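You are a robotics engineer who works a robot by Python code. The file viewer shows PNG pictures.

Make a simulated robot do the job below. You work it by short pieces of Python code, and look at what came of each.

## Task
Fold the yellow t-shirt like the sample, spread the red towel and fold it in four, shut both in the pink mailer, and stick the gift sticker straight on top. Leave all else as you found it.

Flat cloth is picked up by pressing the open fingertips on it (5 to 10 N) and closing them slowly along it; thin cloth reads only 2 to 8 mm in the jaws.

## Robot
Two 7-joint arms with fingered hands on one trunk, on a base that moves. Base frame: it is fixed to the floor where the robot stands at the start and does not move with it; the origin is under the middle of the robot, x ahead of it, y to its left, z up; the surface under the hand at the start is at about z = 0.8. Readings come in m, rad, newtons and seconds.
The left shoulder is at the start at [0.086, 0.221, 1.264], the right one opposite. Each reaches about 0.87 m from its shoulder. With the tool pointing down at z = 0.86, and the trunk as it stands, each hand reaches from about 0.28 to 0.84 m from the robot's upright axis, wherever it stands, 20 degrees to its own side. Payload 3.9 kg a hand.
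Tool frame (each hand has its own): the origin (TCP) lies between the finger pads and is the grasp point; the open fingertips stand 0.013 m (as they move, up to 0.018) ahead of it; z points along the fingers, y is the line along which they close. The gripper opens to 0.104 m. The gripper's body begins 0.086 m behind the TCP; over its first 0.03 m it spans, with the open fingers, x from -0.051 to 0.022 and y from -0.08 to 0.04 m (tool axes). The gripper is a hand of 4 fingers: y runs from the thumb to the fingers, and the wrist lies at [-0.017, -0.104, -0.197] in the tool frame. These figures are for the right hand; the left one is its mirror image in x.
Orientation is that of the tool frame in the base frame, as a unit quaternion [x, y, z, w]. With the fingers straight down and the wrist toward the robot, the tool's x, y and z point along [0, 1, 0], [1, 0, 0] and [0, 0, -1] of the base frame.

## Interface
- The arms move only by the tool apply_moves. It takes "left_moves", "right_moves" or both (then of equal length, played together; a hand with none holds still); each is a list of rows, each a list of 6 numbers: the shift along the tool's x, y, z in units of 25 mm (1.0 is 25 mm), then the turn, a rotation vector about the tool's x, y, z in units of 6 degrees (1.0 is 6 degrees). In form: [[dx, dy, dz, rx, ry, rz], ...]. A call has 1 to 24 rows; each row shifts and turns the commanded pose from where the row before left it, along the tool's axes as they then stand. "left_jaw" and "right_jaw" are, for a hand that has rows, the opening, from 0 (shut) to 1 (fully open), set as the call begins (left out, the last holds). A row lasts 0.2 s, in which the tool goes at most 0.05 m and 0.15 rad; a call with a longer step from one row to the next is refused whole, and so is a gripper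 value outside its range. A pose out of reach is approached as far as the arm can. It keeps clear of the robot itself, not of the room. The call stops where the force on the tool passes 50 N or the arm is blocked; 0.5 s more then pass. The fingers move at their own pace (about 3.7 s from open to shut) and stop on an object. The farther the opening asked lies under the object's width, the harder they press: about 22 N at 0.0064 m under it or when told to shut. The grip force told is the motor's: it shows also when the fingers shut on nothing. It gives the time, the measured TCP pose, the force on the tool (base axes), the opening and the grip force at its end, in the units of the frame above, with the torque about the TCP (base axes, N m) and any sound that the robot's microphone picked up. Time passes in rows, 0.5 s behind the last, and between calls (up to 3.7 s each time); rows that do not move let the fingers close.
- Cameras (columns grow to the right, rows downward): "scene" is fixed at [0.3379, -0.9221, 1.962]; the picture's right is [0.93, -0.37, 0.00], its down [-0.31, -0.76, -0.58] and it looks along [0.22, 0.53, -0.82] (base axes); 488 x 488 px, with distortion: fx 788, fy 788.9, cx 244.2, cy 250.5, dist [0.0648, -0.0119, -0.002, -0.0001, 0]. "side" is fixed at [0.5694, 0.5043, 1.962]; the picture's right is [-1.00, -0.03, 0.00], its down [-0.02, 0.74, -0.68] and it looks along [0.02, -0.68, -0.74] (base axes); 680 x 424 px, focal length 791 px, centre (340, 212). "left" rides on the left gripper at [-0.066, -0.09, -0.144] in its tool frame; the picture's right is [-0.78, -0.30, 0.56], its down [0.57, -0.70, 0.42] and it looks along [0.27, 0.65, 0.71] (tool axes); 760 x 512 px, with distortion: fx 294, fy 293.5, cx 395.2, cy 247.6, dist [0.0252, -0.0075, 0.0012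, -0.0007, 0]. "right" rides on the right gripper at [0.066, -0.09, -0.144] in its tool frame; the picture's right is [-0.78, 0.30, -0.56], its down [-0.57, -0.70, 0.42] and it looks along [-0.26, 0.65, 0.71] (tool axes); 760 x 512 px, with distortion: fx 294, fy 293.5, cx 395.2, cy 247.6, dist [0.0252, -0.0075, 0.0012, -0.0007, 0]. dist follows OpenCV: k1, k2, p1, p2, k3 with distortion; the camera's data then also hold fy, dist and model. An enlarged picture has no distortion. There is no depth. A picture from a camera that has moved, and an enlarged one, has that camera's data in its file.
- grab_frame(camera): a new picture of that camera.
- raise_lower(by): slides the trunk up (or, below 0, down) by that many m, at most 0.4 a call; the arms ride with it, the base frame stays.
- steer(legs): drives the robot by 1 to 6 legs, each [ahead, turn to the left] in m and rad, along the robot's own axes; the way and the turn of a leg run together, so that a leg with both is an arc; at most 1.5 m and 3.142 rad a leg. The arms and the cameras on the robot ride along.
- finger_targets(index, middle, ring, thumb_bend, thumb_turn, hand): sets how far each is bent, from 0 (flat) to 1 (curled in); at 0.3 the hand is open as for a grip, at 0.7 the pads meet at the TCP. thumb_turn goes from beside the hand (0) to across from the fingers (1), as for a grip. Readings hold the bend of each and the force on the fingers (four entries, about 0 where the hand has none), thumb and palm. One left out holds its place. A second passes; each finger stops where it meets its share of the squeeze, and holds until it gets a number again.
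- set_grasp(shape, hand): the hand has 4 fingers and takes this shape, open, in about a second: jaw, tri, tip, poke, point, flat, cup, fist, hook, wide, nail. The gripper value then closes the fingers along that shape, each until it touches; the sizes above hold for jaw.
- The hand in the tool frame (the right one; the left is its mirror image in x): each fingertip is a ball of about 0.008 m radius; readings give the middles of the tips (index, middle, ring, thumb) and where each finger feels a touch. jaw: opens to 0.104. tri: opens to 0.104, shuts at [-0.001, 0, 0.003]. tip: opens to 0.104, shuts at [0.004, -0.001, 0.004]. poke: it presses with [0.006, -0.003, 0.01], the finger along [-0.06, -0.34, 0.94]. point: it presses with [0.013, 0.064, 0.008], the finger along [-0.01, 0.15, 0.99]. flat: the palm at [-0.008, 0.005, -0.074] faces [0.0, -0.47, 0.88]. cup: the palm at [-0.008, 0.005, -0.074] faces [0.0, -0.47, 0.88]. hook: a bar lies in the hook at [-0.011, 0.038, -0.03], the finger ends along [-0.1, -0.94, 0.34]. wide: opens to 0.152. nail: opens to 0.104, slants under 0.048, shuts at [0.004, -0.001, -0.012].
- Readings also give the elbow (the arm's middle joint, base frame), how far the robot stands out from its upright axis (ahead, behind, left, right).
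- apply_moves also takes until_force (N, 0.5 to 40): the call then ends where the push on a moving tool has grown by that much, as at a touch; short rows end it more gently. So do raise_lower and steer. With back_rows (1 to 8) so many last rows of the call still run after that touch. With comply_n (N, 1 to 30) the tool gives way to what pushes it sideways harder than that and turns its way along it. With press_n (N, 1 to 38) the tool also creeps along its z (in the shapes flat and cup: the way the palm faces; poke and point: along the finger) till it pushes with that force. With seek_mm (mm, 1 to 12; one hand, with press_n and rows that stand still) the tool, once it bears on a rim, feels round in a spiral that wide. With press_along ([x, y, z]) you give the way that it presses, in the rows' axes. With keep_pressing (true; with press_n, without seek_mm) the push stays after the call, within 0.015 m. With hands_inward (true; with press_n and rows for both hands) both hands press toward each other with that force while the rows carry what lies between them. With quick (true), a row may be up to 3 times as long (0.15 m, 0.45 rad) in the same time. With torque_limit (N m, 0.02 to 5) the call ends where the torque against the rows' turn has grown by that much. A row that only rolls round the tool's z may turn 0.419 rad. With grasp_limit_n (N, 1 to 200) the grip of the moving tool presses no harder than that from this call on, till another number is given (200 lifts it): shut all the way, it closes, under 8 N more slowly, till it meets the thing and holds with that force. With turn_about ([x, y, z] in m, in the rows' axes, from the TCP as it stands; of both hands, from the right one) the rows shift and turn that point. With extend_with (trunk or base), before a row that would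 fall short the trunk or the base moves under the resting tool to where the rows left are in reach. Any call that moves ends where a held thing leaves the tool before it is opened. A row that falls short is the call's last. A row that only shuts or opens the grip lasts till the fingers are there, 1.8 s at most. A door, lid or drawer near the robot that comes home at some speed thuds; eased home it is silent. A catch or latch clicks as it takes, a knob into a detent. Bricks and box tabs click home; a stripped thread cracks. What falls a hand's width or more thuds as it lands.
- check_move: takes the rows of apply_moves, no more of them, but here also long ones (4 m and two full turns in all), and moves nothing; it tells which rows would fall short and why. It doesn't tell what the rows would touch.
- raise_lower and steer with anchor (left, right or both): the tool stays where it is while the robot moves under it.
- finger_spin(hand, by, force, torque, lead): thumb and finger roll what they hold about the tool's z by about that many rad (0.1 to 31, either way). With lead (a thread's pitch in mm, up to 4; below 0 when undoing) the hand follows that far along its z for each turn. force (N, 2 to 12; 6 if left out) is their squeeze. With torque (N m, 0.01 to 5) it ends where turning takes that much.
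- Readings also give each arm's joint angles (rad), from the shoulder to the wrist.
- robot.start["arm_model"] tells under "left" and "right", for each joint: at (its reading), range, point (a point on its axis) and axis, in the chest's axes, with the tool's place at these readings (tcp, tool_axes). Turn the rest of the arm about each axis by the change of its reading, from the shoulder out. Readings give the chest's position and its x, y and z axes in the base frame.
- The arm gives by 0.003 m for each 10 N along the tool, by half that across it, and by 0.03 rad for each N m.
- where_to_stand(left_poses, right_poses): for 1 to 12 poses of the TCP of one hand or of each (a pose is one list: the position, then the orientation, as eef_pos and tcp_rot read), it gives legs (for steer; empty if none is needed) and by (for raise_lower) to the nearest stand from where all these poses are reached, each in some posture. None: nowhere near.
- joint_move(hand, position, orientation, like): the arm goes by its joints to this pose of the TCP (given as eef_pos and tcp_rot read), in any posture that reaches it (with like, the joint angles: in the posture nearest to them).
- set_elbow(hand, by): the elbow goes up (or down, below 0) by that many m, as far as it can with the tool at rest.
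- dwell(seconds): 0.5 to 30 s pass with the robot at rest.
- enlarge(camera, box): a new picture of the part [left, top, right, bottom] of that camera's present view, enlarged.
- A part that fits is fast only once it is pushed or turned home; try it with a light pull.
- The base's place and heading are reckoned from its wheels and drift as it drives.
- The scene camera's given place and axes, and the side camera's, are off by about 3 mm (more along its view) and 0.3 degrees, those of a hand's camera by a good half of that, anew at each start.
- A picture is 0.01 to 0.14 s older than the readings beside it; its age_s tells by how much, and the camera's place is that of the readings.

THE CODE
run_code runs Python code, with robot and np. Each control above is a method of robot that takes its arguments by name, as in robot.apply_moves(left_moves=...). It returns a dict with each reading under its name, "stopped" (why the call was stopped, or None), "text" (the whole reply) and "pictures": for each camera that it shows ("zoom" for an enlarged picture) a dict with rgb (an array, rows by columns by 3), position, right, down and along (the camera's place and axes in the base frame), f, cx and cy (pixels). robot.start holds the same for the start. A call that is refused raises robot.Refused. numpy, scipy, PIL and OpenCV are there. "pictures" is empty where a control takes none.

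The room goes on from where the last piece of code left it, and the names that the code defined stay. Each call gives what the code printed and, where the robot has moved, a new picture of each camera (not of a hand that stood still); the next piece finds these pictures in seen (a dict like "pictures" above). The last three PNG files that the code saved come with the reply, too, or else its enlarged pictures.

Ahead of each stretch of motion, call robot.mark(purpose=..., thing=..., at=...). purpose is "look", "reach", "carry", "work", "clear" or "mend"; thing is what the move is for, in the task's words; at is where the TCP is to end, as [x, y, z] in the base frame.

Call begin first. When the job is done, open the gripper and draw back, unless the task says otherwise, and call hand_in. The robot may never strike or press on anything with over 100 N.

Request:
begin()

```text
The code runs in /workdir/runs/start0.
clock: 0.0
left_eef_pos: [0.5313, 0.0371, 1.0978]
left_tcp_rot: [0.706, 0.708, -0.002, 0.003]
left_wrist_force: [0.0, 0.0, 0.0]
left_wrist_torque: [0.0, 0.0, 0.0]
left_gripper_width: 0.1037
left_grip_force: 0.0
left_shape: jaw
left_bend: [0.3, 0.3, 0.3, 0.3, 0.98]
left_finger forces: [0.0, 0.1, 0.1, 0.1, 0.0, 0.2]
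left_fingertips: [[-0.0119, 0.0582, 0.0034], [0.0102, 0.0598, 0.0041], [0.0349, 0.0599, -0.0007], [0.0, -0.0602, 0.0]]
left_joint angles: [0.929, 0.717, -0.85, 2.187, 0.637, -1.778, 1.286]
left_elbow: [0.3171, 0.356, 1.151]
right_eef_pos: [0.4461, -0.4032, 1.0657]
right_tcp_rot: [0.706, 0.708, -0.004, 0.001]
right_wrist_force: [0.0, 0.0, 0.0]
right_wrist_torque: [0.0, 0.0, 0.0]
right_gripper_width: 0.1037
right_grip_force: 0.1
right_shape: jaw
right_bend: [0.3, 0.3, 0.3, 0.3, 0.98]
right_finger forces: [0.0, 0.0, 0.1, 0.0, 0.0, 0.0]
right_fingertips: [[0.012, 0.0589, 0.0034], [-0.0104, 0.0605, 0.0045], [-0.0345, 0.0591, -0.0007], [-0.0008, -0.0602, 0.0006]]
right_joint angles: [0.225, 2.443, -0.824, 2.147, -0.606, 0.204, 2.763]
right_elbow: [0.0629, -0.4249, 1.465]
trunk travel left (down, up): [-0.709, 0.231]
robot x, y, heading: [-0.0031, -0.0012, -0.0]
stands out: [0.61, 0.24, 0.43, 0.52]
chest position: [0.0001, -0.0001, 1.2559]
chest axes: [[1.0, 0.0, -0.0002], [0.0, 1.0, 0.0001], [0.0002, -0.0001, 1.0]]
at 0 s; pictures: scene, right, left, side
```

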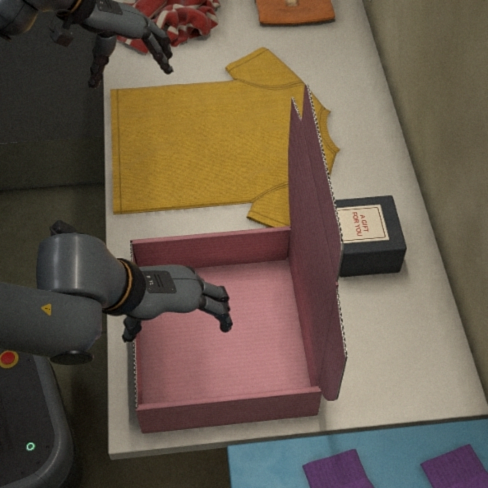

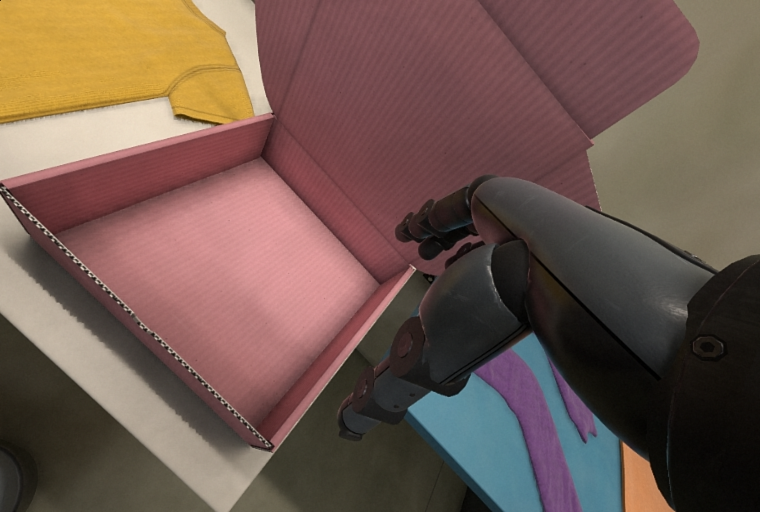

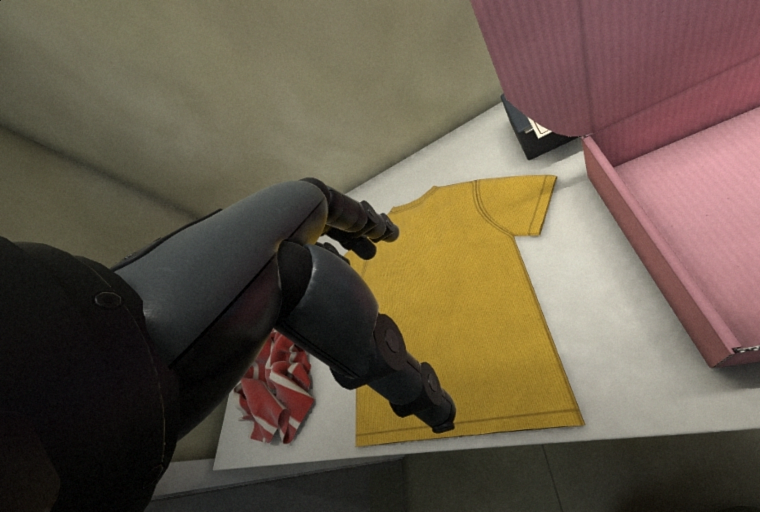

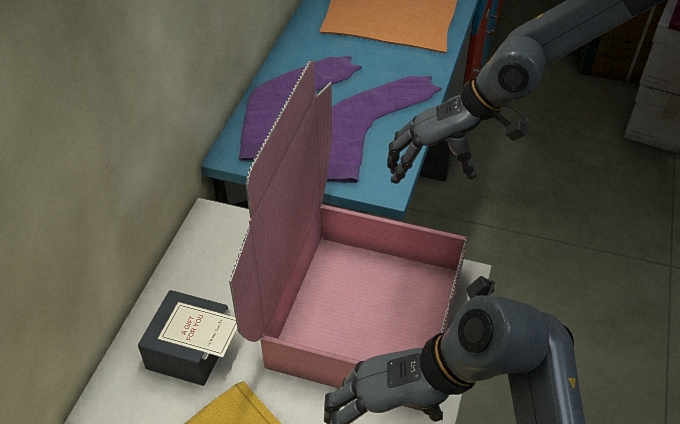

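```python
import numpy as np, cv2
from PIL import Image
print(robot.start.keys())
for k,v in robot.start['pictures'].items():
    print(k,{a:(b if a!='rgb' else b.shape) for a,b in v.items()})
print(robot.start['arm_model'])
r=robot.enlarge(camera='scene',box=[100,0,360,120])
print(r['text'])
r=robot.enlarge(camera='side',box=[120,260,280,410])
```

```text
dict_keys(['stopped', 'text', 'clock', 'left_eef_pos', 'left_tcp_rot', 'left_wrist_force', 'left_wrist_torque', 'left_gripper_width', 'left_grip_force', 'left_shape', 'left_bend', 'left_finger forces', 'left_fingertips', 'left_joint angles', 'left_elbow', 'right_eef_pos', 'right_tcp_rot', 'right_wrist_force', 'right_wrist_torque', 'right_gripper_width', 'right_grip_force', 'right_shape', 'right_bend', 'right_finger forces', 'right_fingertips', 'right_joint angles', 'right_elbow', 'trunk travel left (down, up)', 'robot x, y, heading', 'stands out', 'chest position', 'chest axes', 'pictures', 'arm_model'])
scene {'position': array([ 0.3379, -0.9221,  1.962 ]), 'right': array([ 0.9276, -0.3737,  0.    ]), 'down': array([-0.3055, -0.7583, -0.5759]), 'along': array([ 0.2152,  0.5342, -0.8175]), 'f': 788.0, 'cx': 244.2, 'cy': 250.5, 'fy': 788.9, 'dist': array([ 0.0648, -0.0119, -0.002 , -0.0001,  0.    ]), 'model': 'radial', 'age_s': 0.117, 'rgb': (488, 488, 3)}
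right {'position': array([ 0.3565, -0.3366,  1.2093]), 'right': array([ 0.3022, -0.7702,  0.5617]), 'down': array([-0.7004, -0.5791, -0.4173]), 'along': array([ 0.6466, -0.2673, -0.7144]), 'f': 294.0, 'cx': 395.2, 'cy': 247.6, 'fy': 293.5, 'dist': array([ 0.0252, -0.0075,  0.0012, -0.0007,  0.    ]), 'model': 'radial', 'age_s': 0.034, 'rgb': (512, 760, 3)}
left {'position': array([ 0.4416, -0.0278,  1.241 ]), 'right': array([-0.2924, -0.7813, -0.5515]), 'down': array([-0.7022,  0.5669, -0.4308]), 'along': array([ 0.6492,  0.2613, -0.7144]), 'f': 294.0, 'cx': 395.2, 'cy': 247.6, 'fy': 293.5, 'dist': array([ 0.0252, -0.0075,  0.0012, -0.0007,  0.    ]), 'model': 'radial', 'age_s': 0.048, 'rgb': (512, 760, 3)}
side {'position': array([0.5694, 0.5043, 1.962 ]), 'right': array([-0.9996, -0.0294,  0.    ]), 'down': array([-0.0216,  0.7358, -0.6769]), 'along': array([ 0.0199, -0.6766, -0.7361]), 'f': 791.2, 'cx': 340.0, 'cy': 212.0, 'age_s': 0.103, 'rgb': (424, 680, 3)}
{'left': {'at': [0.92921, 0.71646, -0.85015, 2.18742, 0.6367, -1.77867, 1.28578], 'range': [[-1.15192, 2.96706], [-0.40143, 2.56563], [-2.56563, 2.56563], [0.03491, 2.51327], [-2.86234, 2.86234], [-2.00713, 2.00713], [-3.00197, 3.00197]], 'point': [[0.0698, 0.1537, 0.0001], [0.0863, 0.2208, 0.0079], [0.1498, 0.2683, -0.0271], [0.3172, 0.3567, -0.1049], [0.3566, 0.2548, -0.0756], [0.4261, 0.0556, 0.0382], [0.4593, 0.0553, -0.0056]], 'axis': [[0.0, -0.9554, -0.2954], [0.5984, -0.2367, 0.7655], [-0.7327, -0.5482, 0.4033], [-0.2357, -0.3515, -0.906], [-0.0971, 0.9361, -0.3379], [-0.7645, -0.2876, -0.577], [-0.6035, 0.0047, 0.7973]], 'slides': [False, False, False, False, False, False, False], 'tcp': [0.531, 0.0375, -0.158], 'tool_axes': [[-0.0025, 1.0, -0.0078], [1.0, 0.0025, 0.0021], [0.0021, -0.0078, -1.0]]}, 'right':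 {'at': [0.22585, 2.44329, -0.82362, 2.14728, -0.60545, 0.20438, 2.76321], 'range': [[-1.15192, 2.96706], [-0.40143, 2.56563], [-2.56563, 2.56563], [0.03491, 2.51327], [-2.86234, 2.86234], [-2.00713, 2.00713], [-3.00197, 3.00197]], 'point': [[0.0698, -0.1534, 0.0001], [0.0744, -0.2228, 0.0006], [0.0639, -0.2789, 0.0659], [0.0631, -0.4251, 0.209], [0.1535, -0.4579, 0.1496], [0.3424, -0.4184, 0.0072], [0.3753, -0.4186, -0.0368]], 'axis': [[0.0, -0.9553, 0.2956], [-0.9746, -0.0662, -0.2141], [-0.1215, -0.6469, 0.7529], [0.587, 0.5648, 0.58], [0.7373, -0.077, -0.6712], [0.2923, 0.932, 0.2142], [0.5983, -0.0035, -0.8012]], 'slides': [False, False, False, False, False, False, False], 'tcp': [0.4459, -0.4027, -0.1899], 'tool_axes': [[-0.004, 1.0, -0.0074], [1.0, 0.004, -0.0044], [-0.0043, -0.0074, -1.0]]}}
1.88 times; it has an f, cx and cy of its own
at 0 s; pictures: 002_zoom.png, 003_zoom.png
```

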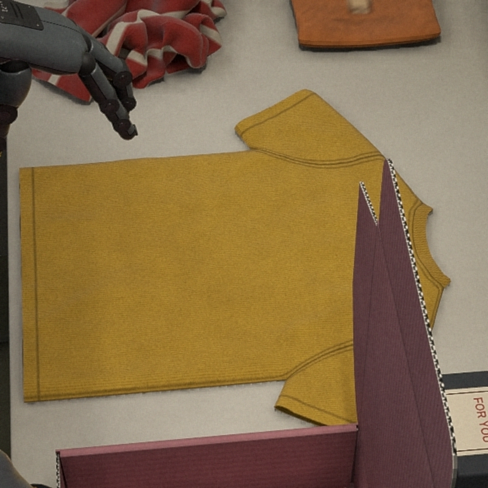

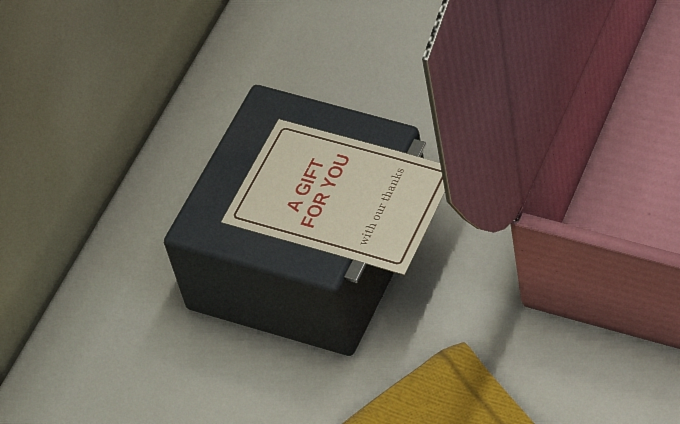

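```python
from scipy.spatial.transform import Rotation as Rot
def Kd(c):
    K=np.array([[c['f'],0,c['cx']],[0,c.get('fy',c['f']),c['cy']],[0,0,1.]])
    d=np.array(c.get('dist',np.zeros(5)),float) if c.get('dist') is not None else np.zeros(5)
    return K,d
def Rc(c): return np.array([c['right'],c['down'],c['along']])
def proj(c,P):
    P=np.atleast_2d(np.array(P,float)); K,d=Kd(c)
    Q=(P-c['position'])@Rc(c).T
    x=Q[:,0]/Q[:,2]; y=Q[:,1]/Q[:,2]; r2=x*x+y*y
    k=1+d[0]*r2+d[1]*r2**2+d[4]*r2**3
    xd=x*k+2*d[2]*x*y+d[3]*(r2+2*x*x); yd=y*k+d[2]*(r2+2*y*y)+2*d[3]*x*y
    uv=np.stack([K[0,0]*xd+K[0,2],K[1,1]*yd+K[1,2]],1)
    uv[(Q[:,2]<=0.01)|(r2>3.5)]=-1e4
    return uv
def ray(c,uv):
    K,d=Kd(c)
    p=cv2.undistortPointsIter(np.array(uv,float).reshape(-1,1,2),K,d,None,None,(3,50,1e-9)).reshape(-1,2)
    D=np.c_[p,np.ones(len(p))]@Rc(c)
    return D/np.linalg.norm(D,axis=1)[:,None]
def onz(c,uv,z=0.8):
    D=ray(c,uv); t=(z-c['position'][2])/D[:,2]
    return c['position']+D*t[:,None]
def tri(*obs):
    A=np.zeros((3,3));b=np.zeros(3);L=[]
    for c,uv in obs:
        D=ray(c,uv)[0];M=np.eye(3)-np.outer(D,D);A+=M;b+=M@c['position'];L.append((M,c['position']))
    p=np.linalg.solve(A,b)
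    return p,[round(float(np.linalg.norm(M@(p-o))),4) for M,o in L]
def ortho(c,x0,x1,y0,y1,z=0.8,s=1000,grid=0.05,name=None):
    # picture up = +x, left = +y
    H=int((x1-x0)*s);W=int((y1-y0)*s)
    X,Y=np.meshgrid(x1-np.arange(H)/s,y1-np.arange(W)/s,indexing='ij')
    uv=proj(c,np.c_[X.ravel(),Y.ravel(),np.full(X.size,z)]).astype(np.float32)
    im=cv2.remap(c['rgb'],uv[:,0].reshape(H,W),uv[:,1].reshape(H,W),cv2.INTER_CUBIC)
    im=np.ascontiguousarray(im)
    if grid:
        o=im.copy()
        for x in np.arange(np.ceil(x0/grid)*grid,x1,grid):
            v=int(round((x1-x)*s));cv2.line(o,(0,v),(W,v),(0,255,255),1)
        for y in np.arange(np.ceil(y0/grid)*grid,y1,grid):
            u=int(round((y1-y)*s));cv2.line(o,(u,0),(u,H),(0,255,255),1)
        im=cv2.addWeighted(im,0.75,o,0.25,0)
        for x in np.arange(np.ceil(x0/grid)*grid,x1,grid):
            v=int(round((x1-x)*s));cv2.putText(im,'%.2f'%x,(0,v-2),0,0.38,(0,255,255),1)
        for y in np.arange(np.ceil(y0/grid)*grid,y1,grid):
            u=int(round((y1-y)*s));cv2.putText(im,'%.2f'%y,(u-14,10),0,0.38,(0,255,255),1)
    if name: Image.fromarray(im).save(name)
    return im
np.set_printoptions(precision=4,suppress=True,linewidth=160)
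P0=robot.start['pictures']
ortho(P0['scene'],0.2,1.1,-0.7,0.6,s=900,name='o1.png')
ortho(P0['left'],0.2,1.1,-0.5,0.8,s=900,name='o2.png')
ortho(P0['side'],0.2,1.1,-0.8,0.2,s=900,name='o3.png')
```

```text
at 0 s; pictures: o1.png, o2.png, o3.png
```

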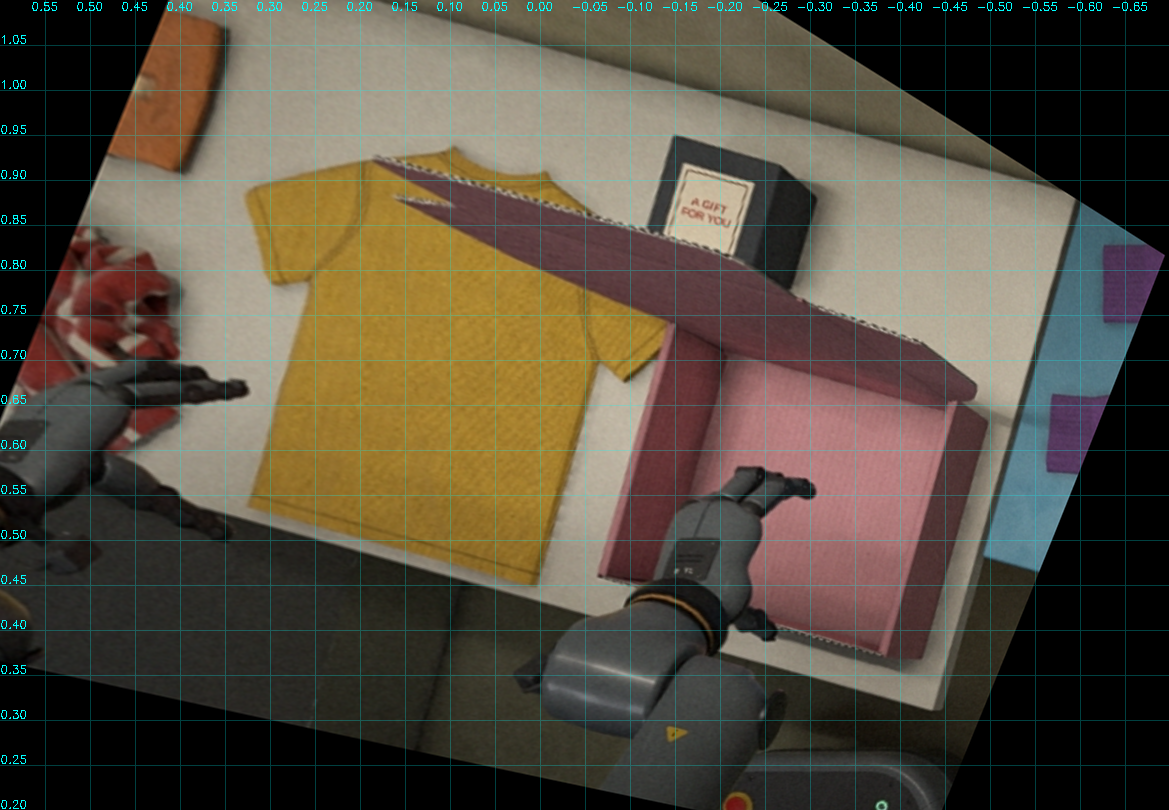

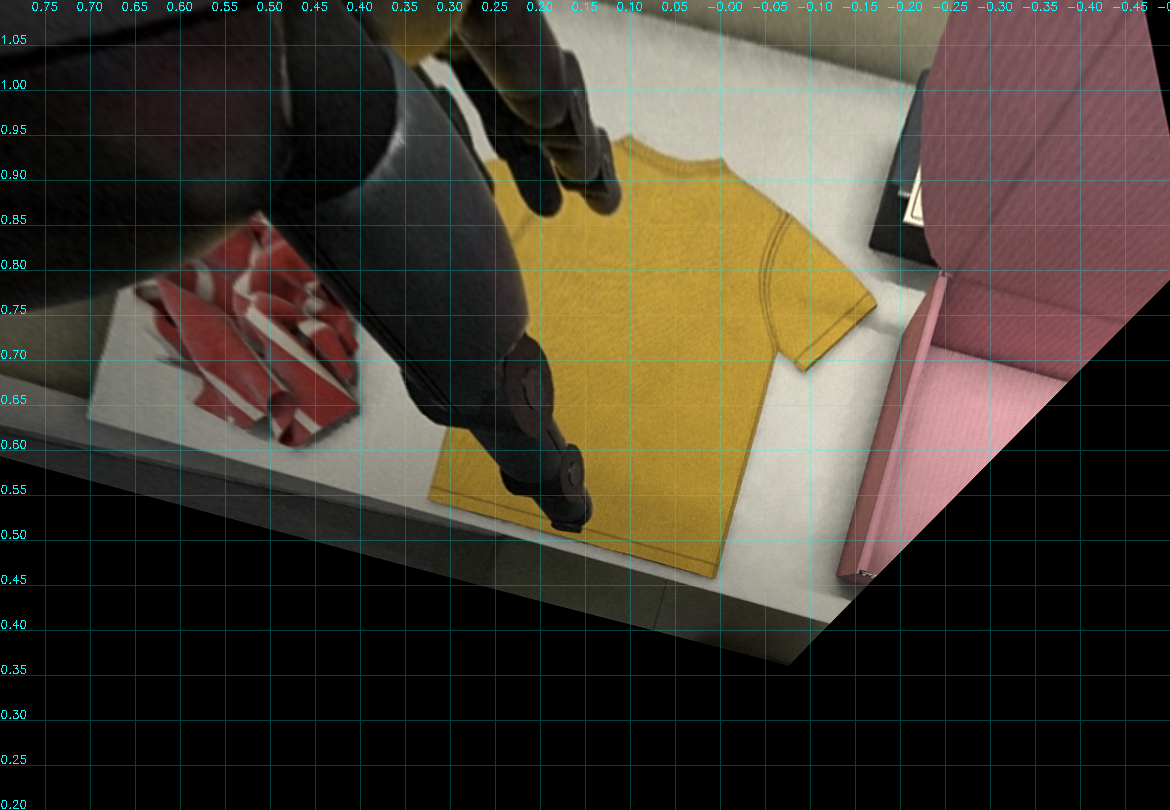

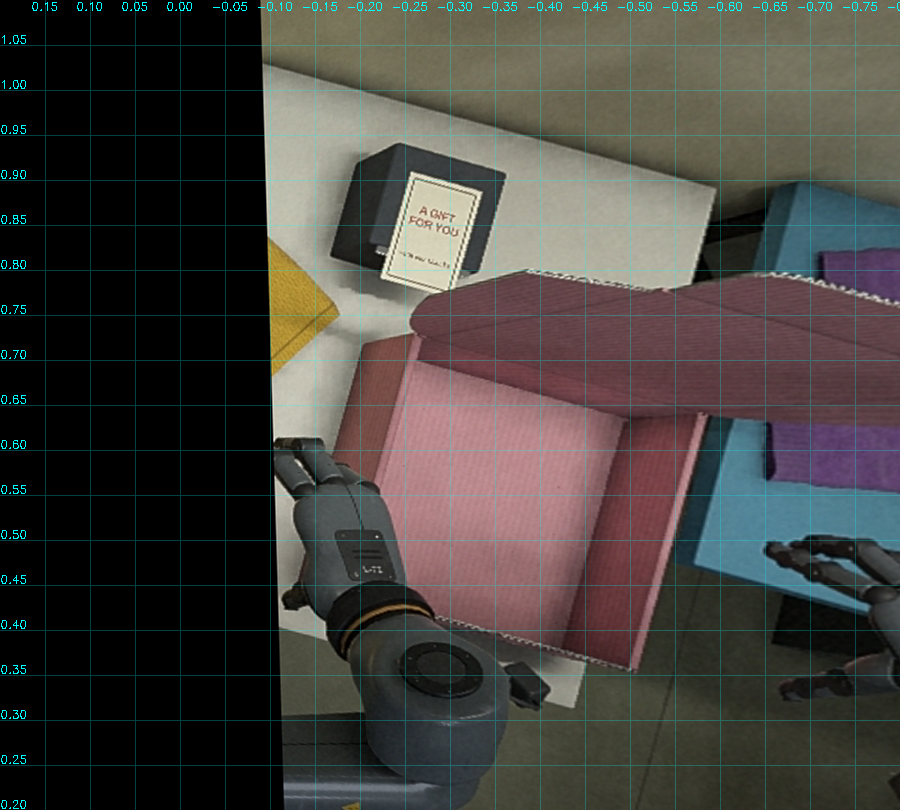

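```python
Z={}
def zoom(cam,box,key=None):
    r=robot.enlarge(camera=cam,box=box); p=r['pictures']['zoom']
    if key: Z[key]=p
    return p
zoom('scene',[250,0,340,60],'samp')
zoom('left',[290,190,410,280],'sampl')
zoom('left',[200,300,350,480],'tow')
```

```text
at 0 s; pictures: 004_zoom.png, 005_zoom.png, 006_zoom.png
```

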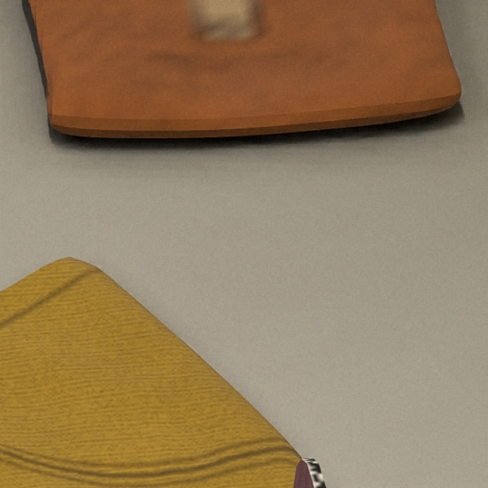

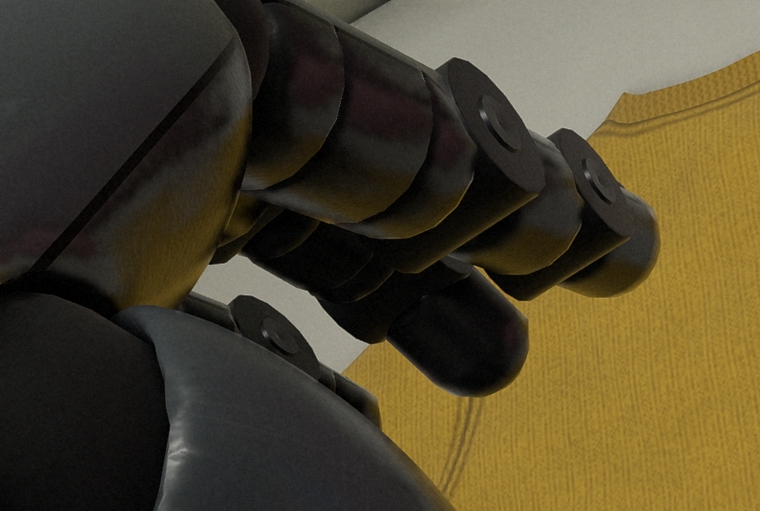

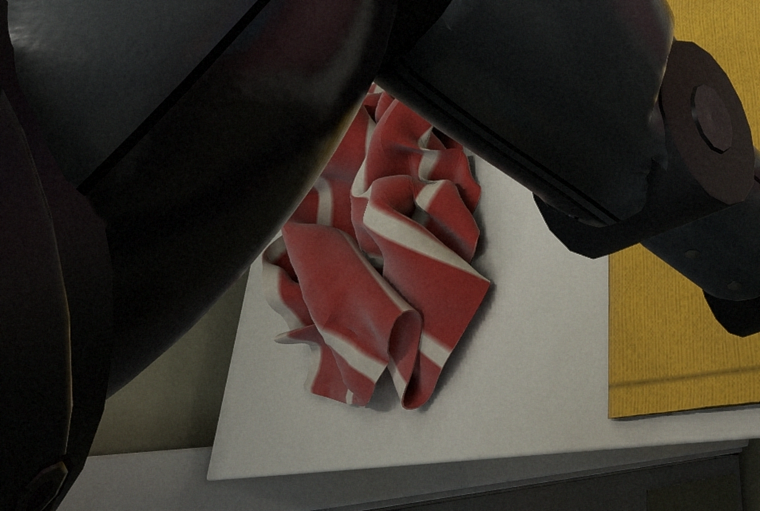

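```python
zoom('scene',[110,70,400,440],'b1')
zoom('side',[200,40,500,400],'b2')
zoom('right',[0,0,500,480],'b3')
```

```text
at 0 s; pictures: 007_zoom.png, 008_zoom.png, 009_zoom.png
```

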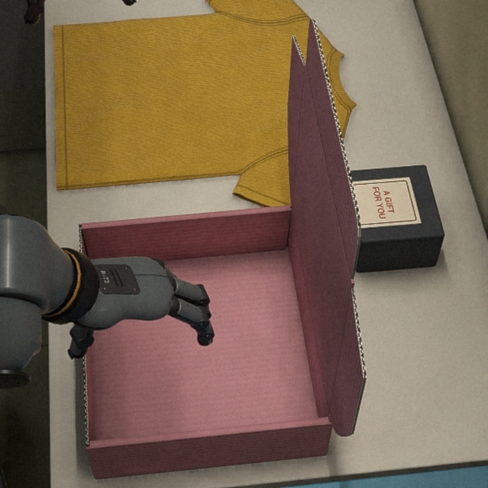

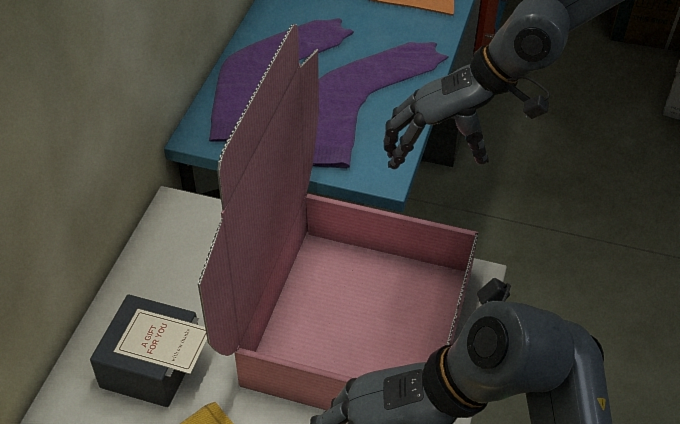

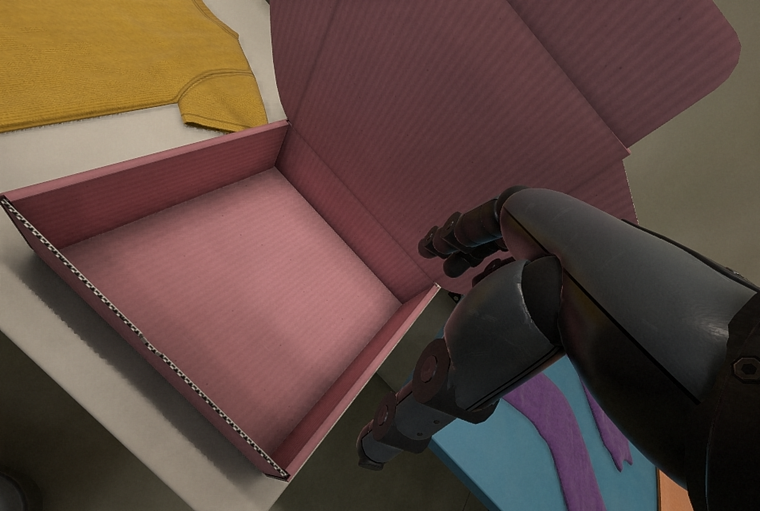

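```python
S,SD,RC,LC=P0['scene'],P0['side'],P0['right'],P0['left']
for n,o in dict(
 BL=[(S,(291,229)),(SD,(262,338)),(RC,(273,114)),(LC,(584,137))],
 BR=[(S,(320,388)),(SD,(322,206)),(RC,(413,267))],
 FR=[(S,(137,407)),(SD,(466,238)),(RC,(272,447))],
 FL=[(S,(131,241)),(RC,(0,184)),(LC,(733,350))],
 hemR=[(S,(114,213)),(LC,(584,425))],
 hemL=[(S,(111,89)),(LC,(356,446))],
 slvR=[(S,(247,216)),(LC,(539,236)),(RC,(174,116))],
 slvR2=[(SD,(243,381)),(LC,(557,176))],
 tabFR=[(S,(109,453)),(SD,(491,265)),(RC,(229,511))],
 tabBR=[(S,(487,412)),(SD,(198,198))],
 ).items():
    print(n,tri(*o))
def up(c,box,k,name):
    im=Image.fromarray(c['rgb']).crop(box); im=im.resize((im.width*k,im.height*k),Image.BICUBIC); im.save(name)
zoom('side',[210,50,350,230],'l1')
zoom('scene',[270,70,370,240],'l2')
zoom('scene',[270,240,380,420],'l3')
```

```text
BL (array([ 0.7166, -0.2037,  0.8868]), [0.0055, 0.0011, 0.002, 0.0077])
BR (array([ 0.632 , -0.4942,  0.8918]), [0.0014, 0.0005, 0.0014])
FR (array([ 0.3711, -0.4232,  0.8922]), [0.0004, 0.0008, 0.001])
FL (array([ 0.4549, -0.1294,  0.8844]), [0.0031, 0.0031, 0.0061])
hemR (array([0.454 , 0.0072, 0.7994]), [0.0032, 0.0032])
hemL (array([0.54  , 0.3137, 0.8117]), [0.0028, 0.0028])
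slvR (array([ 0.6798, -0.0919,  0.799 ]), [0.0017, 0.0056, 0.0043])
slvR2 (array([ 0.7494, -0.1688,  0.8147]), [0.001, 0.001])
tabFR (array([ 0.3142, -0.4371,  0.8017]), [0.0021, 0.0015, 0.0034])
tabBR (array([ 0.8856, -0.5919,  0.7998]), [0.0042, 0.0042])
at 0 s; pictures: 010_zoom.png, 011_zoom.png, 012_zoom.png
```

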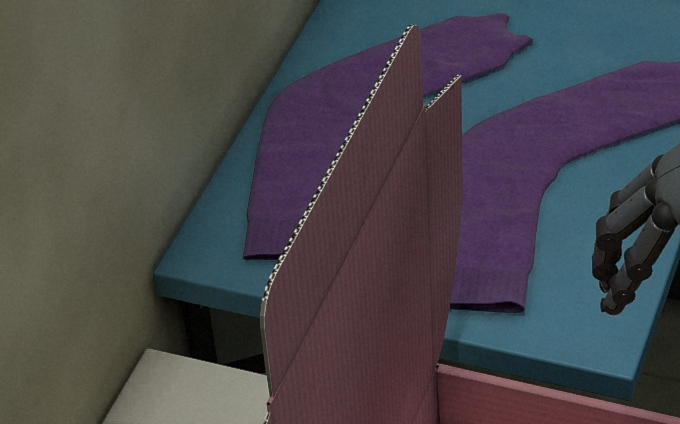

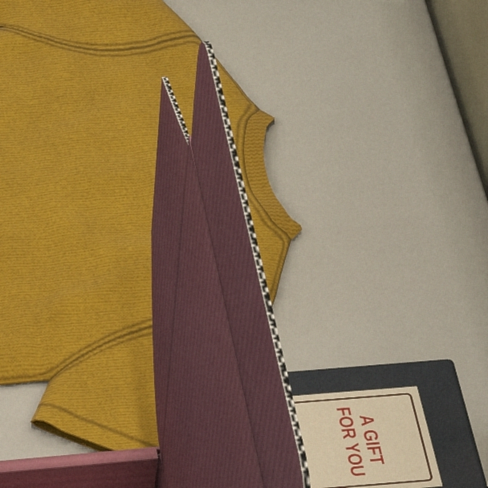

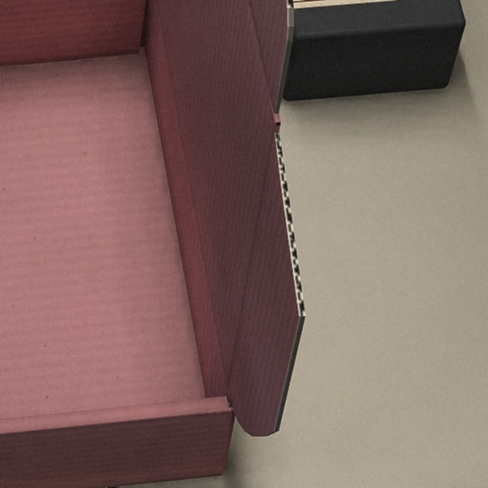

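```python
A=np.radians(15.6)
def T2B(p):
    p=np.array(p,float); c,s=np.cos(A),np.sin(A)
    return np.stack([c*p[...,0]+s*p[...,1],-s*p[...,0]+c*p[...,1],p[...,2]],-1)
def B2T(p):
    p=np.array(p,float); c,s=np.cos(A),np.sin(A)
    return np.stack([c*p[...,0]-s*p[...,1],s*p[...,0]+c*p[...,1],p[...,2]],-1)
def camT(c):
    d=dict(c)
    for k in ('position','right','down','along'): d[k]=B2T(c[k])
    return d
def triT(*o):
    p,e=tri(*o); return B2T(p),e
for n,o in dict(
 lidTL=[(Z['l2'],(190,146)),(Z['l1'],(269,402))],
 lidTR=[(Z['l3'],(277,118)),(Z['l1'],(424,110)),(RC,(592,146))],
 flapL=[(Z['l2'],(164,78)),(SD,(230,280))],
 flapR=[(Z['l3'],(302,316)),(Z['l1'],(459,75))],
 tuckL=[(Z['l2'],(207,42)),(Z['l1'],(265,297))],
 BL=[(S,(291,229)),(SD,(262,338)),(RC,(273,114))],
 BR=[(S,(320,388)),(SD,(322,206)),(RC,(413,267))],
 FR=[(S,(137,407)),(SD,(466,238)),(RC,(272,447))],
 FL=[(S,(131,241)),(RC,(0,184))],
 ).items():
    print(n,triT(*o))
zs=zoom('scene',[100,30,350,240],'shirt0')
ortho(camT(zs),0.38,1.0,-0.05,0.65,z=0.802,s=1400,name='o1.png')
ortho(camT(LC),0.38,1.0,-0.05,0.9,z=0.802,s=1200,name='o2.png')
```

```text
lidTL (array([ 0.7439, -0.0177,  1.1544]), [0.0027, 0.0027])
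lidTR (array([ 0.7432, -0.2955,  1.1578]), [0.0007, 0.0012, 0.0011])
flapL (array([0.7438, 0.0632, 1.1222]), [0.002, 0.002])
flapR (array([ 0.7438, -0.3768,  1.125 ]), [0.0018, 0.0018])
tuckL (array([ 0.7446, -0.0277,  1.2314]), [0.0015, 0.0015])
BL (array([ 0.7431, -0.0053,  0.8853]), [0.0025, 0.0019, 0.0017])
BR (array([ 0.7416, -0.306 ,  0.8918]), [0.0014, 0.0005, 0.0014])
FR (array([ 0.4712, -0.3078,  0.8922]), [0.0004, 0.0008, 0.001])
FL (array([ 0.4699, -0.0036,  0.8854]), [0.0004, 0.0004])
at 0 s; pictures: o1.png, o2.png
```

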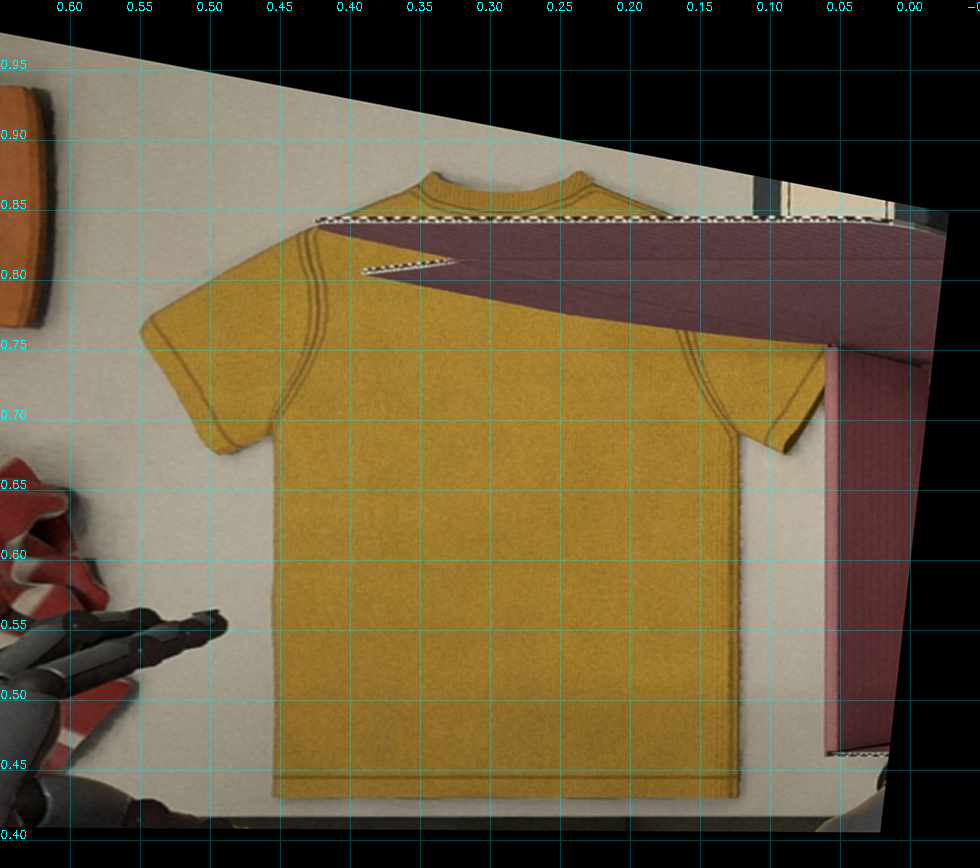

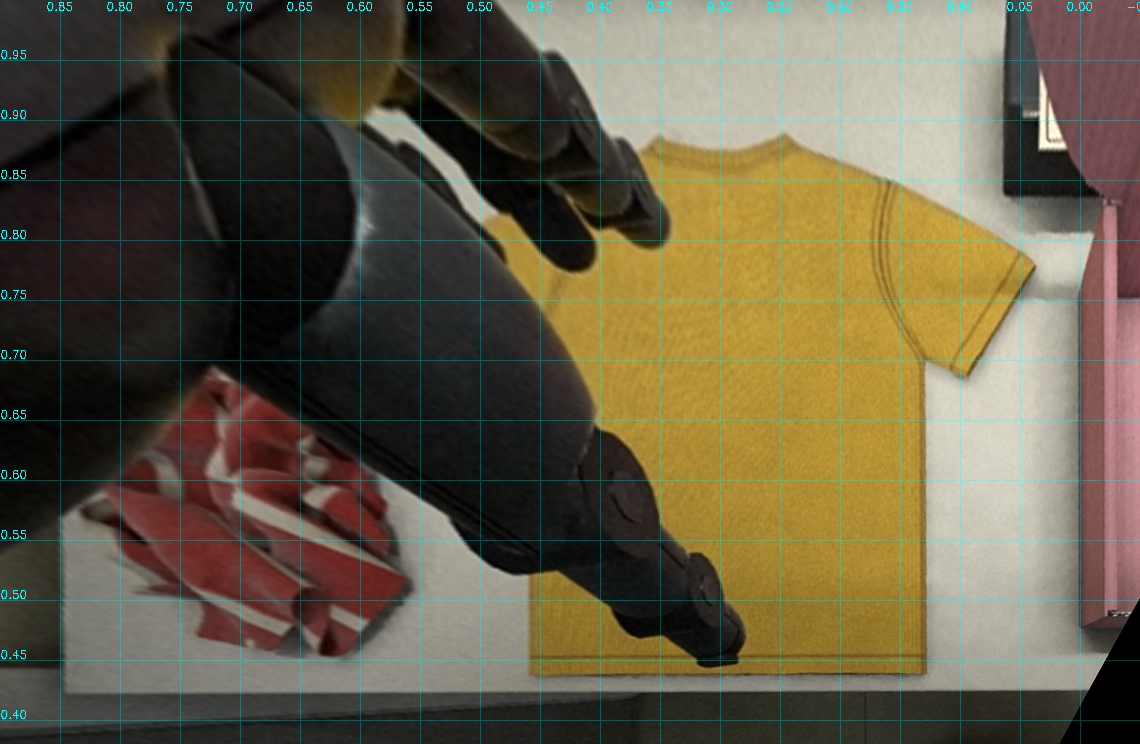

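```python
AM=robot.start['arm_model']
def fk(hand,q,full=False):
    m=AM[hand]; R=np.eye(3); t=np.zeros(3); pts=[]; axs=[]
    for i in range(7):
        p=R@np.array(m['point'][i])+t; a=R@np.array(m['axis'][i]); a/=np.linalg.norm(a)
        pts.append(p); axs.append(a)
        Ri=Rot.from_rotvec(a*(q[i]-m['at'][i])).as_matrix()
        R=Ri@R; t=Ri@(t-p)+p
    tcp=R@np.array(m['tcp'])+t; Rt=R@np.array(m['tool_axes']).T
    return (tcp,Rt,np.array(pts),np.array(axs)) if full else (tcp,Rt)
print(fk('left',robot.start['left_joint angles']))
print(Rot.from_quat(robot.start['left_tcp_rot']).as_matrix())
def RT(yaw=0,pitch=0,roll=0):
    # tool rotation in table frame: fingers down, wrist toward robot; yaw about z (deg, + to the left); pitch: + tips the fingers forward (along tool y); roll about tool y
    R0=np.array([[0,1,0],[1,0,0],[0,0,-1.]])
    return Rot.from_euler('z',yaw,degrees=True).as_matrix()@R0@Rot.from_euler('x',-pitch,degrees=True).as_matrix()@Rot.from_euler('y',roll,degrees=True).as_matrix()
RBT=Rot.from_euler('z',-A).as_matrix()
def poseB(p,R): return list(T2B(p))+list(Rot.from_matrix(RBT@R).as_quat())
print(RT(0,20)[:,2])
Lp=[poseB([0.83,0.43,0.81],RT()),poseB([0.46,0.43,0.81],RT()),poseB([0.83,0.16,0.81],RT())]
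Rp=[poseB([0.46,0.43,0.81],RT()),poseB([0.46,0.15,0.81],RT()),poseB([0.83,0.16,0.81],RT())]
print(robot.where_to_stand(left_poses=Lp,right_poses=Rp)['text'])
ortho(S,-0.2,0.6,-0.4,0.4,z=0.3,s=900,name='o1.png')
ortho(RC,-0.2,0.8,-0.8,0.4,z=0.3,s=700,name='o2.png')
ortho(camT(LC),-0.1,1.2,-0.3,1.8,z=0.0,s=450,grid=0.1,name='o3.png')
```

```text
(array([ 0.5312,  0.0377, -0.1581]), array([[-0.0031,  1.    ,  0.0019],
       [ 1.    ,  0.0031, -0.0082],
       [-0.0082,  0.0019, -1.    ]]))
[[-0.0028  1.      0.0014]
 [ 1.      0.0028 -0.0071]
 [-0.0071  0.0014 -1.    ]]
[ 0.342   0.     -0.9397]
legs: [[0.0, 0.38], [0.4039, 0.0], [0.0, -0.642]]
by: 0.0
at 0 s; pictures: scene, side, o1.png, o2.png, o3.png
```

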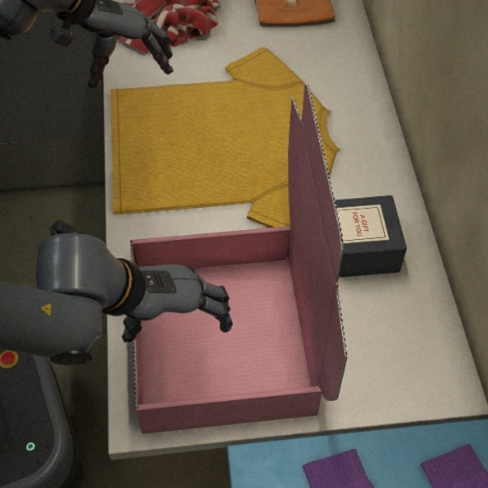

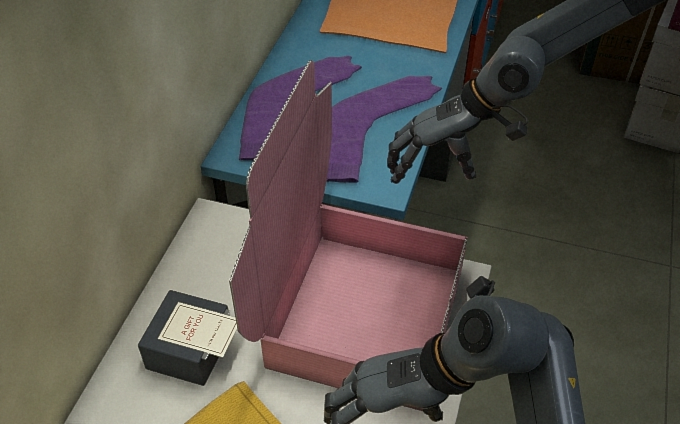

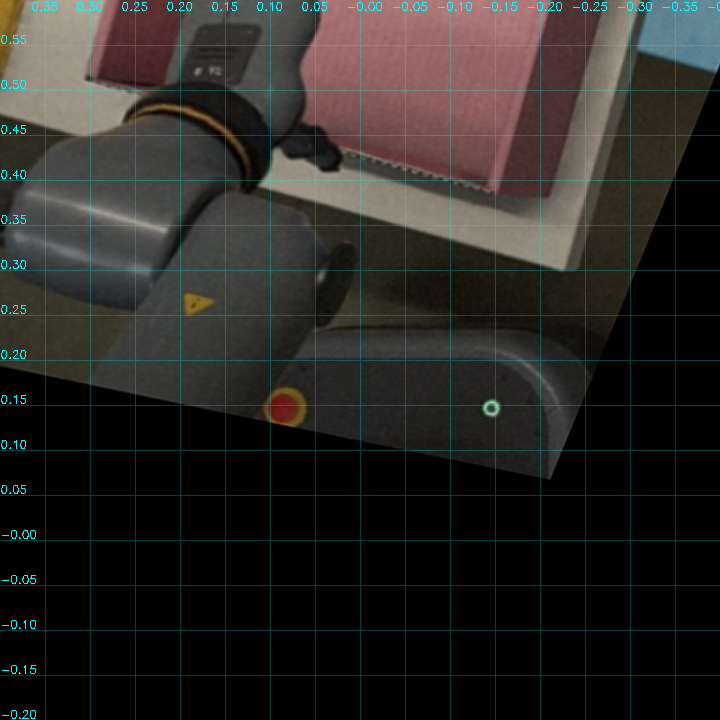

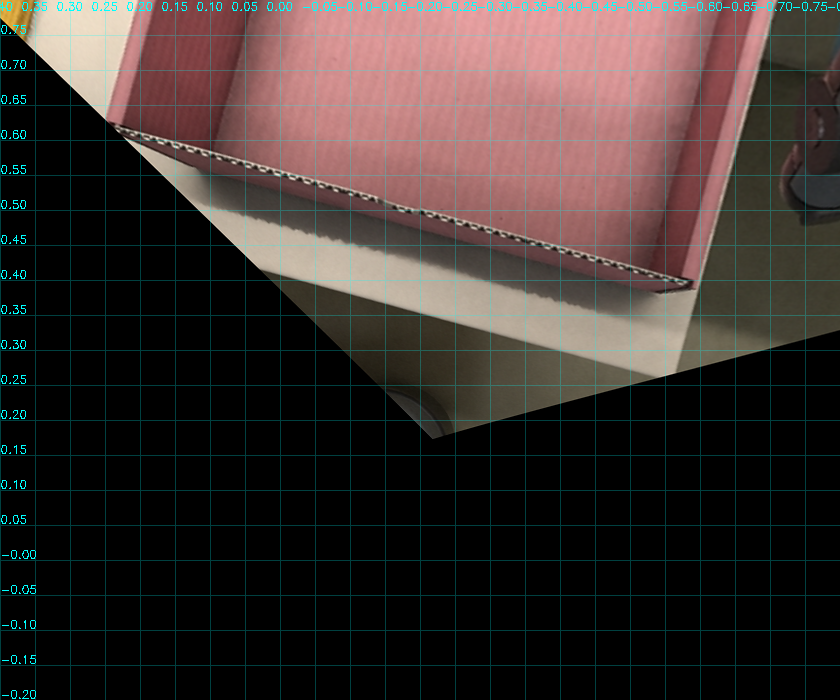

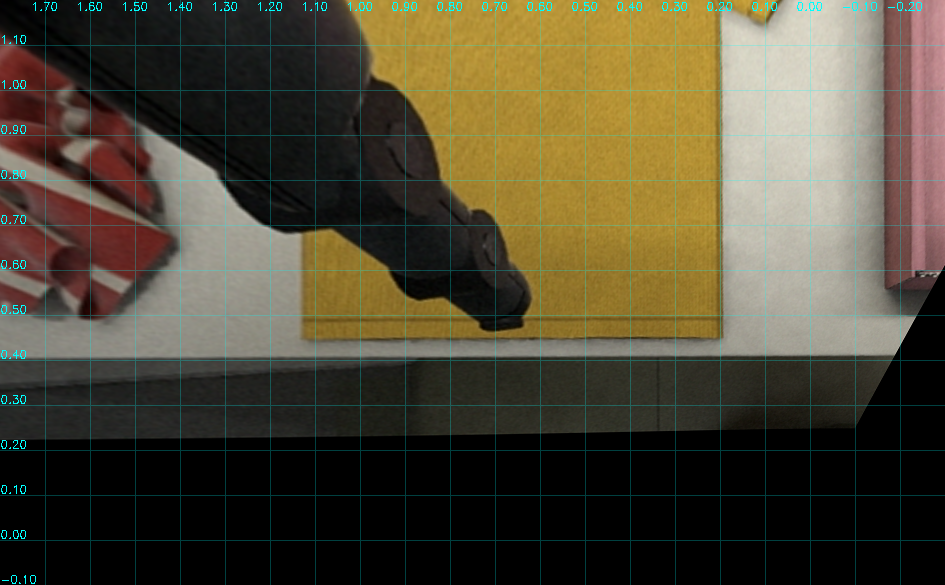

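```python
def onplane(c,uv,ax,val):
    c=camT(c); D=ray(c,uv); t=(val-c['position'][ax])/D[:,ax]; return c['position']+D*t[:,None]
print(onplane(LC,[(0,125),(100,170),(200,215)],0,1.04))
print(onplane(LC,[(404,458),(408,500)],2,0.0))
print(onplane(LC,[(160,495),(300,472),(160,463),(215,458)],1,0.87))
print(onplane(S,[(0,191),(103,184)],2,0.0))
zoom('left',[130,400,560,512])
zoom('scene',[0,0,200,200])
```

```text
[[1.04   0.9336 1.3561]
 [1.04   0.9229 1.1985]
 [1.04   0.9086 0.9744]]
[[0.3927 0.8757 0.    ]
 [0.2654 0.8711 0.    ]]
[[0.3926 0.87   0.8785]
 [0.396  0.87   0.5414]
 [0.4426 0.87   0.8954]
 [0.4431 0.87   0.7878]]
[[-0.0234  0.8928  0.    ]
 [ 0.302   0.8873 -0.    ]]
at 0 s; pictures: 016_zoom.png, 017_zoom.png
```

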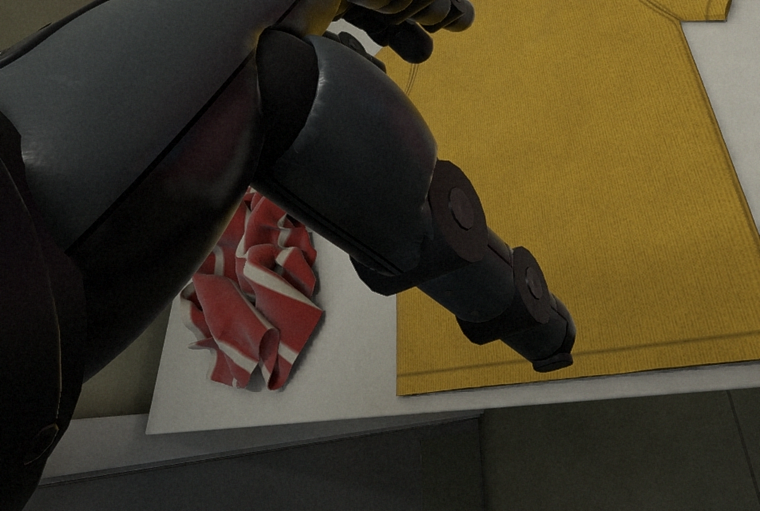

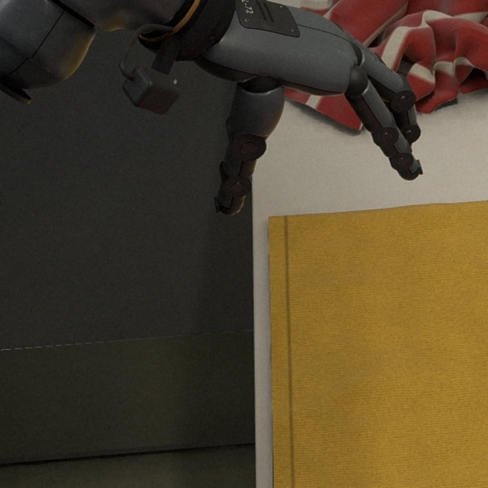

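```python
robot.mark(purpose='reach',thing='yellow t-shirt',at=list(T2B([0.66,0.30,1.09])))
r=robot.steer(legs=[[0.0,np.radians(49.5)]])
print(r['text'])
```

```text
clock: 2.8
left_eef_pos: [0.3144, 0.4291, 1.0977]
left_tcp_rot: [0.342, 0.94, 0.0, 0.004]
left_wrist_force: [0.0, -0.3, 0.0]
left_wrist_torque: [0.04, -0.02, 0.0]
left_gripper_width: 0.1037
left_grip_force: 0.1
left_shape: jaw
left_bend: [0.3, 0.3, 0.3, 0.3, 0.98]
left_finger forces: [0.1, 0.0, 0.0, 0.1, 0.0, 0.1]
left_fingertips: [[-0.0119, 0.0582, 0.0034], [0.0102, 0.0598, 0.0041], [0.0349, 0.0599, -0.0007], [0.0, -0.0602, 0.0]]
left_joint angles: [0.929, 0.716, -0.85, 2.187, 0.637, -1.78, 1.286]
left_elbow: [-0.0678, 0.4719, 1.1509]
right_eef_pos: [0.5959, 0.0807, 1.0657]
right_tcp_rot: [0.341, 0.94, -0.004, 0.002]
right_wrist_force: [0.0, -0.1, 0.0]
right_wrist_torque: [0.02, -0.01, 0.01]
right_gripper_width: 0.1037
right_grip_force: 0.0
right_shape: jaw
right_bend: [0.3, 0.3, 0.3, 0.3, 0.98]
right_finger forces: [0.0, 0.0, 0.0, 0.0, 0.0, 0.1]
right_fingertips: [[0.012, 0.0589, 0.0034], [-0.0104, 0.0605, 0.0045], [-0.0345, 0.0597, 0.0002], [-0.0008, -0.0602, 0.0006]]
right_joint angles: [0.227, 2.443, -0.824, 2.147, -0.604, 0.204, 2.761]
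right_elbow: [0.3658, -0.226, 1.4651]
trunk travel left (down, up): [-0.709, 0.231]
robot x, y, heading: [-0.0026, -0.0021, 0.867]
stands out: [0.61, 0.24, 0.43, 0.52]
chest position: [0.0007, -0.0005, 1.2558]
chest axes: [[0.6448, 0.7643, 0.0001], [-0.7643, 0.6448, 0.0007], [0.0005, -0.0006, 1.0]]
at 3 s; pictures: scene, right, left, side
```

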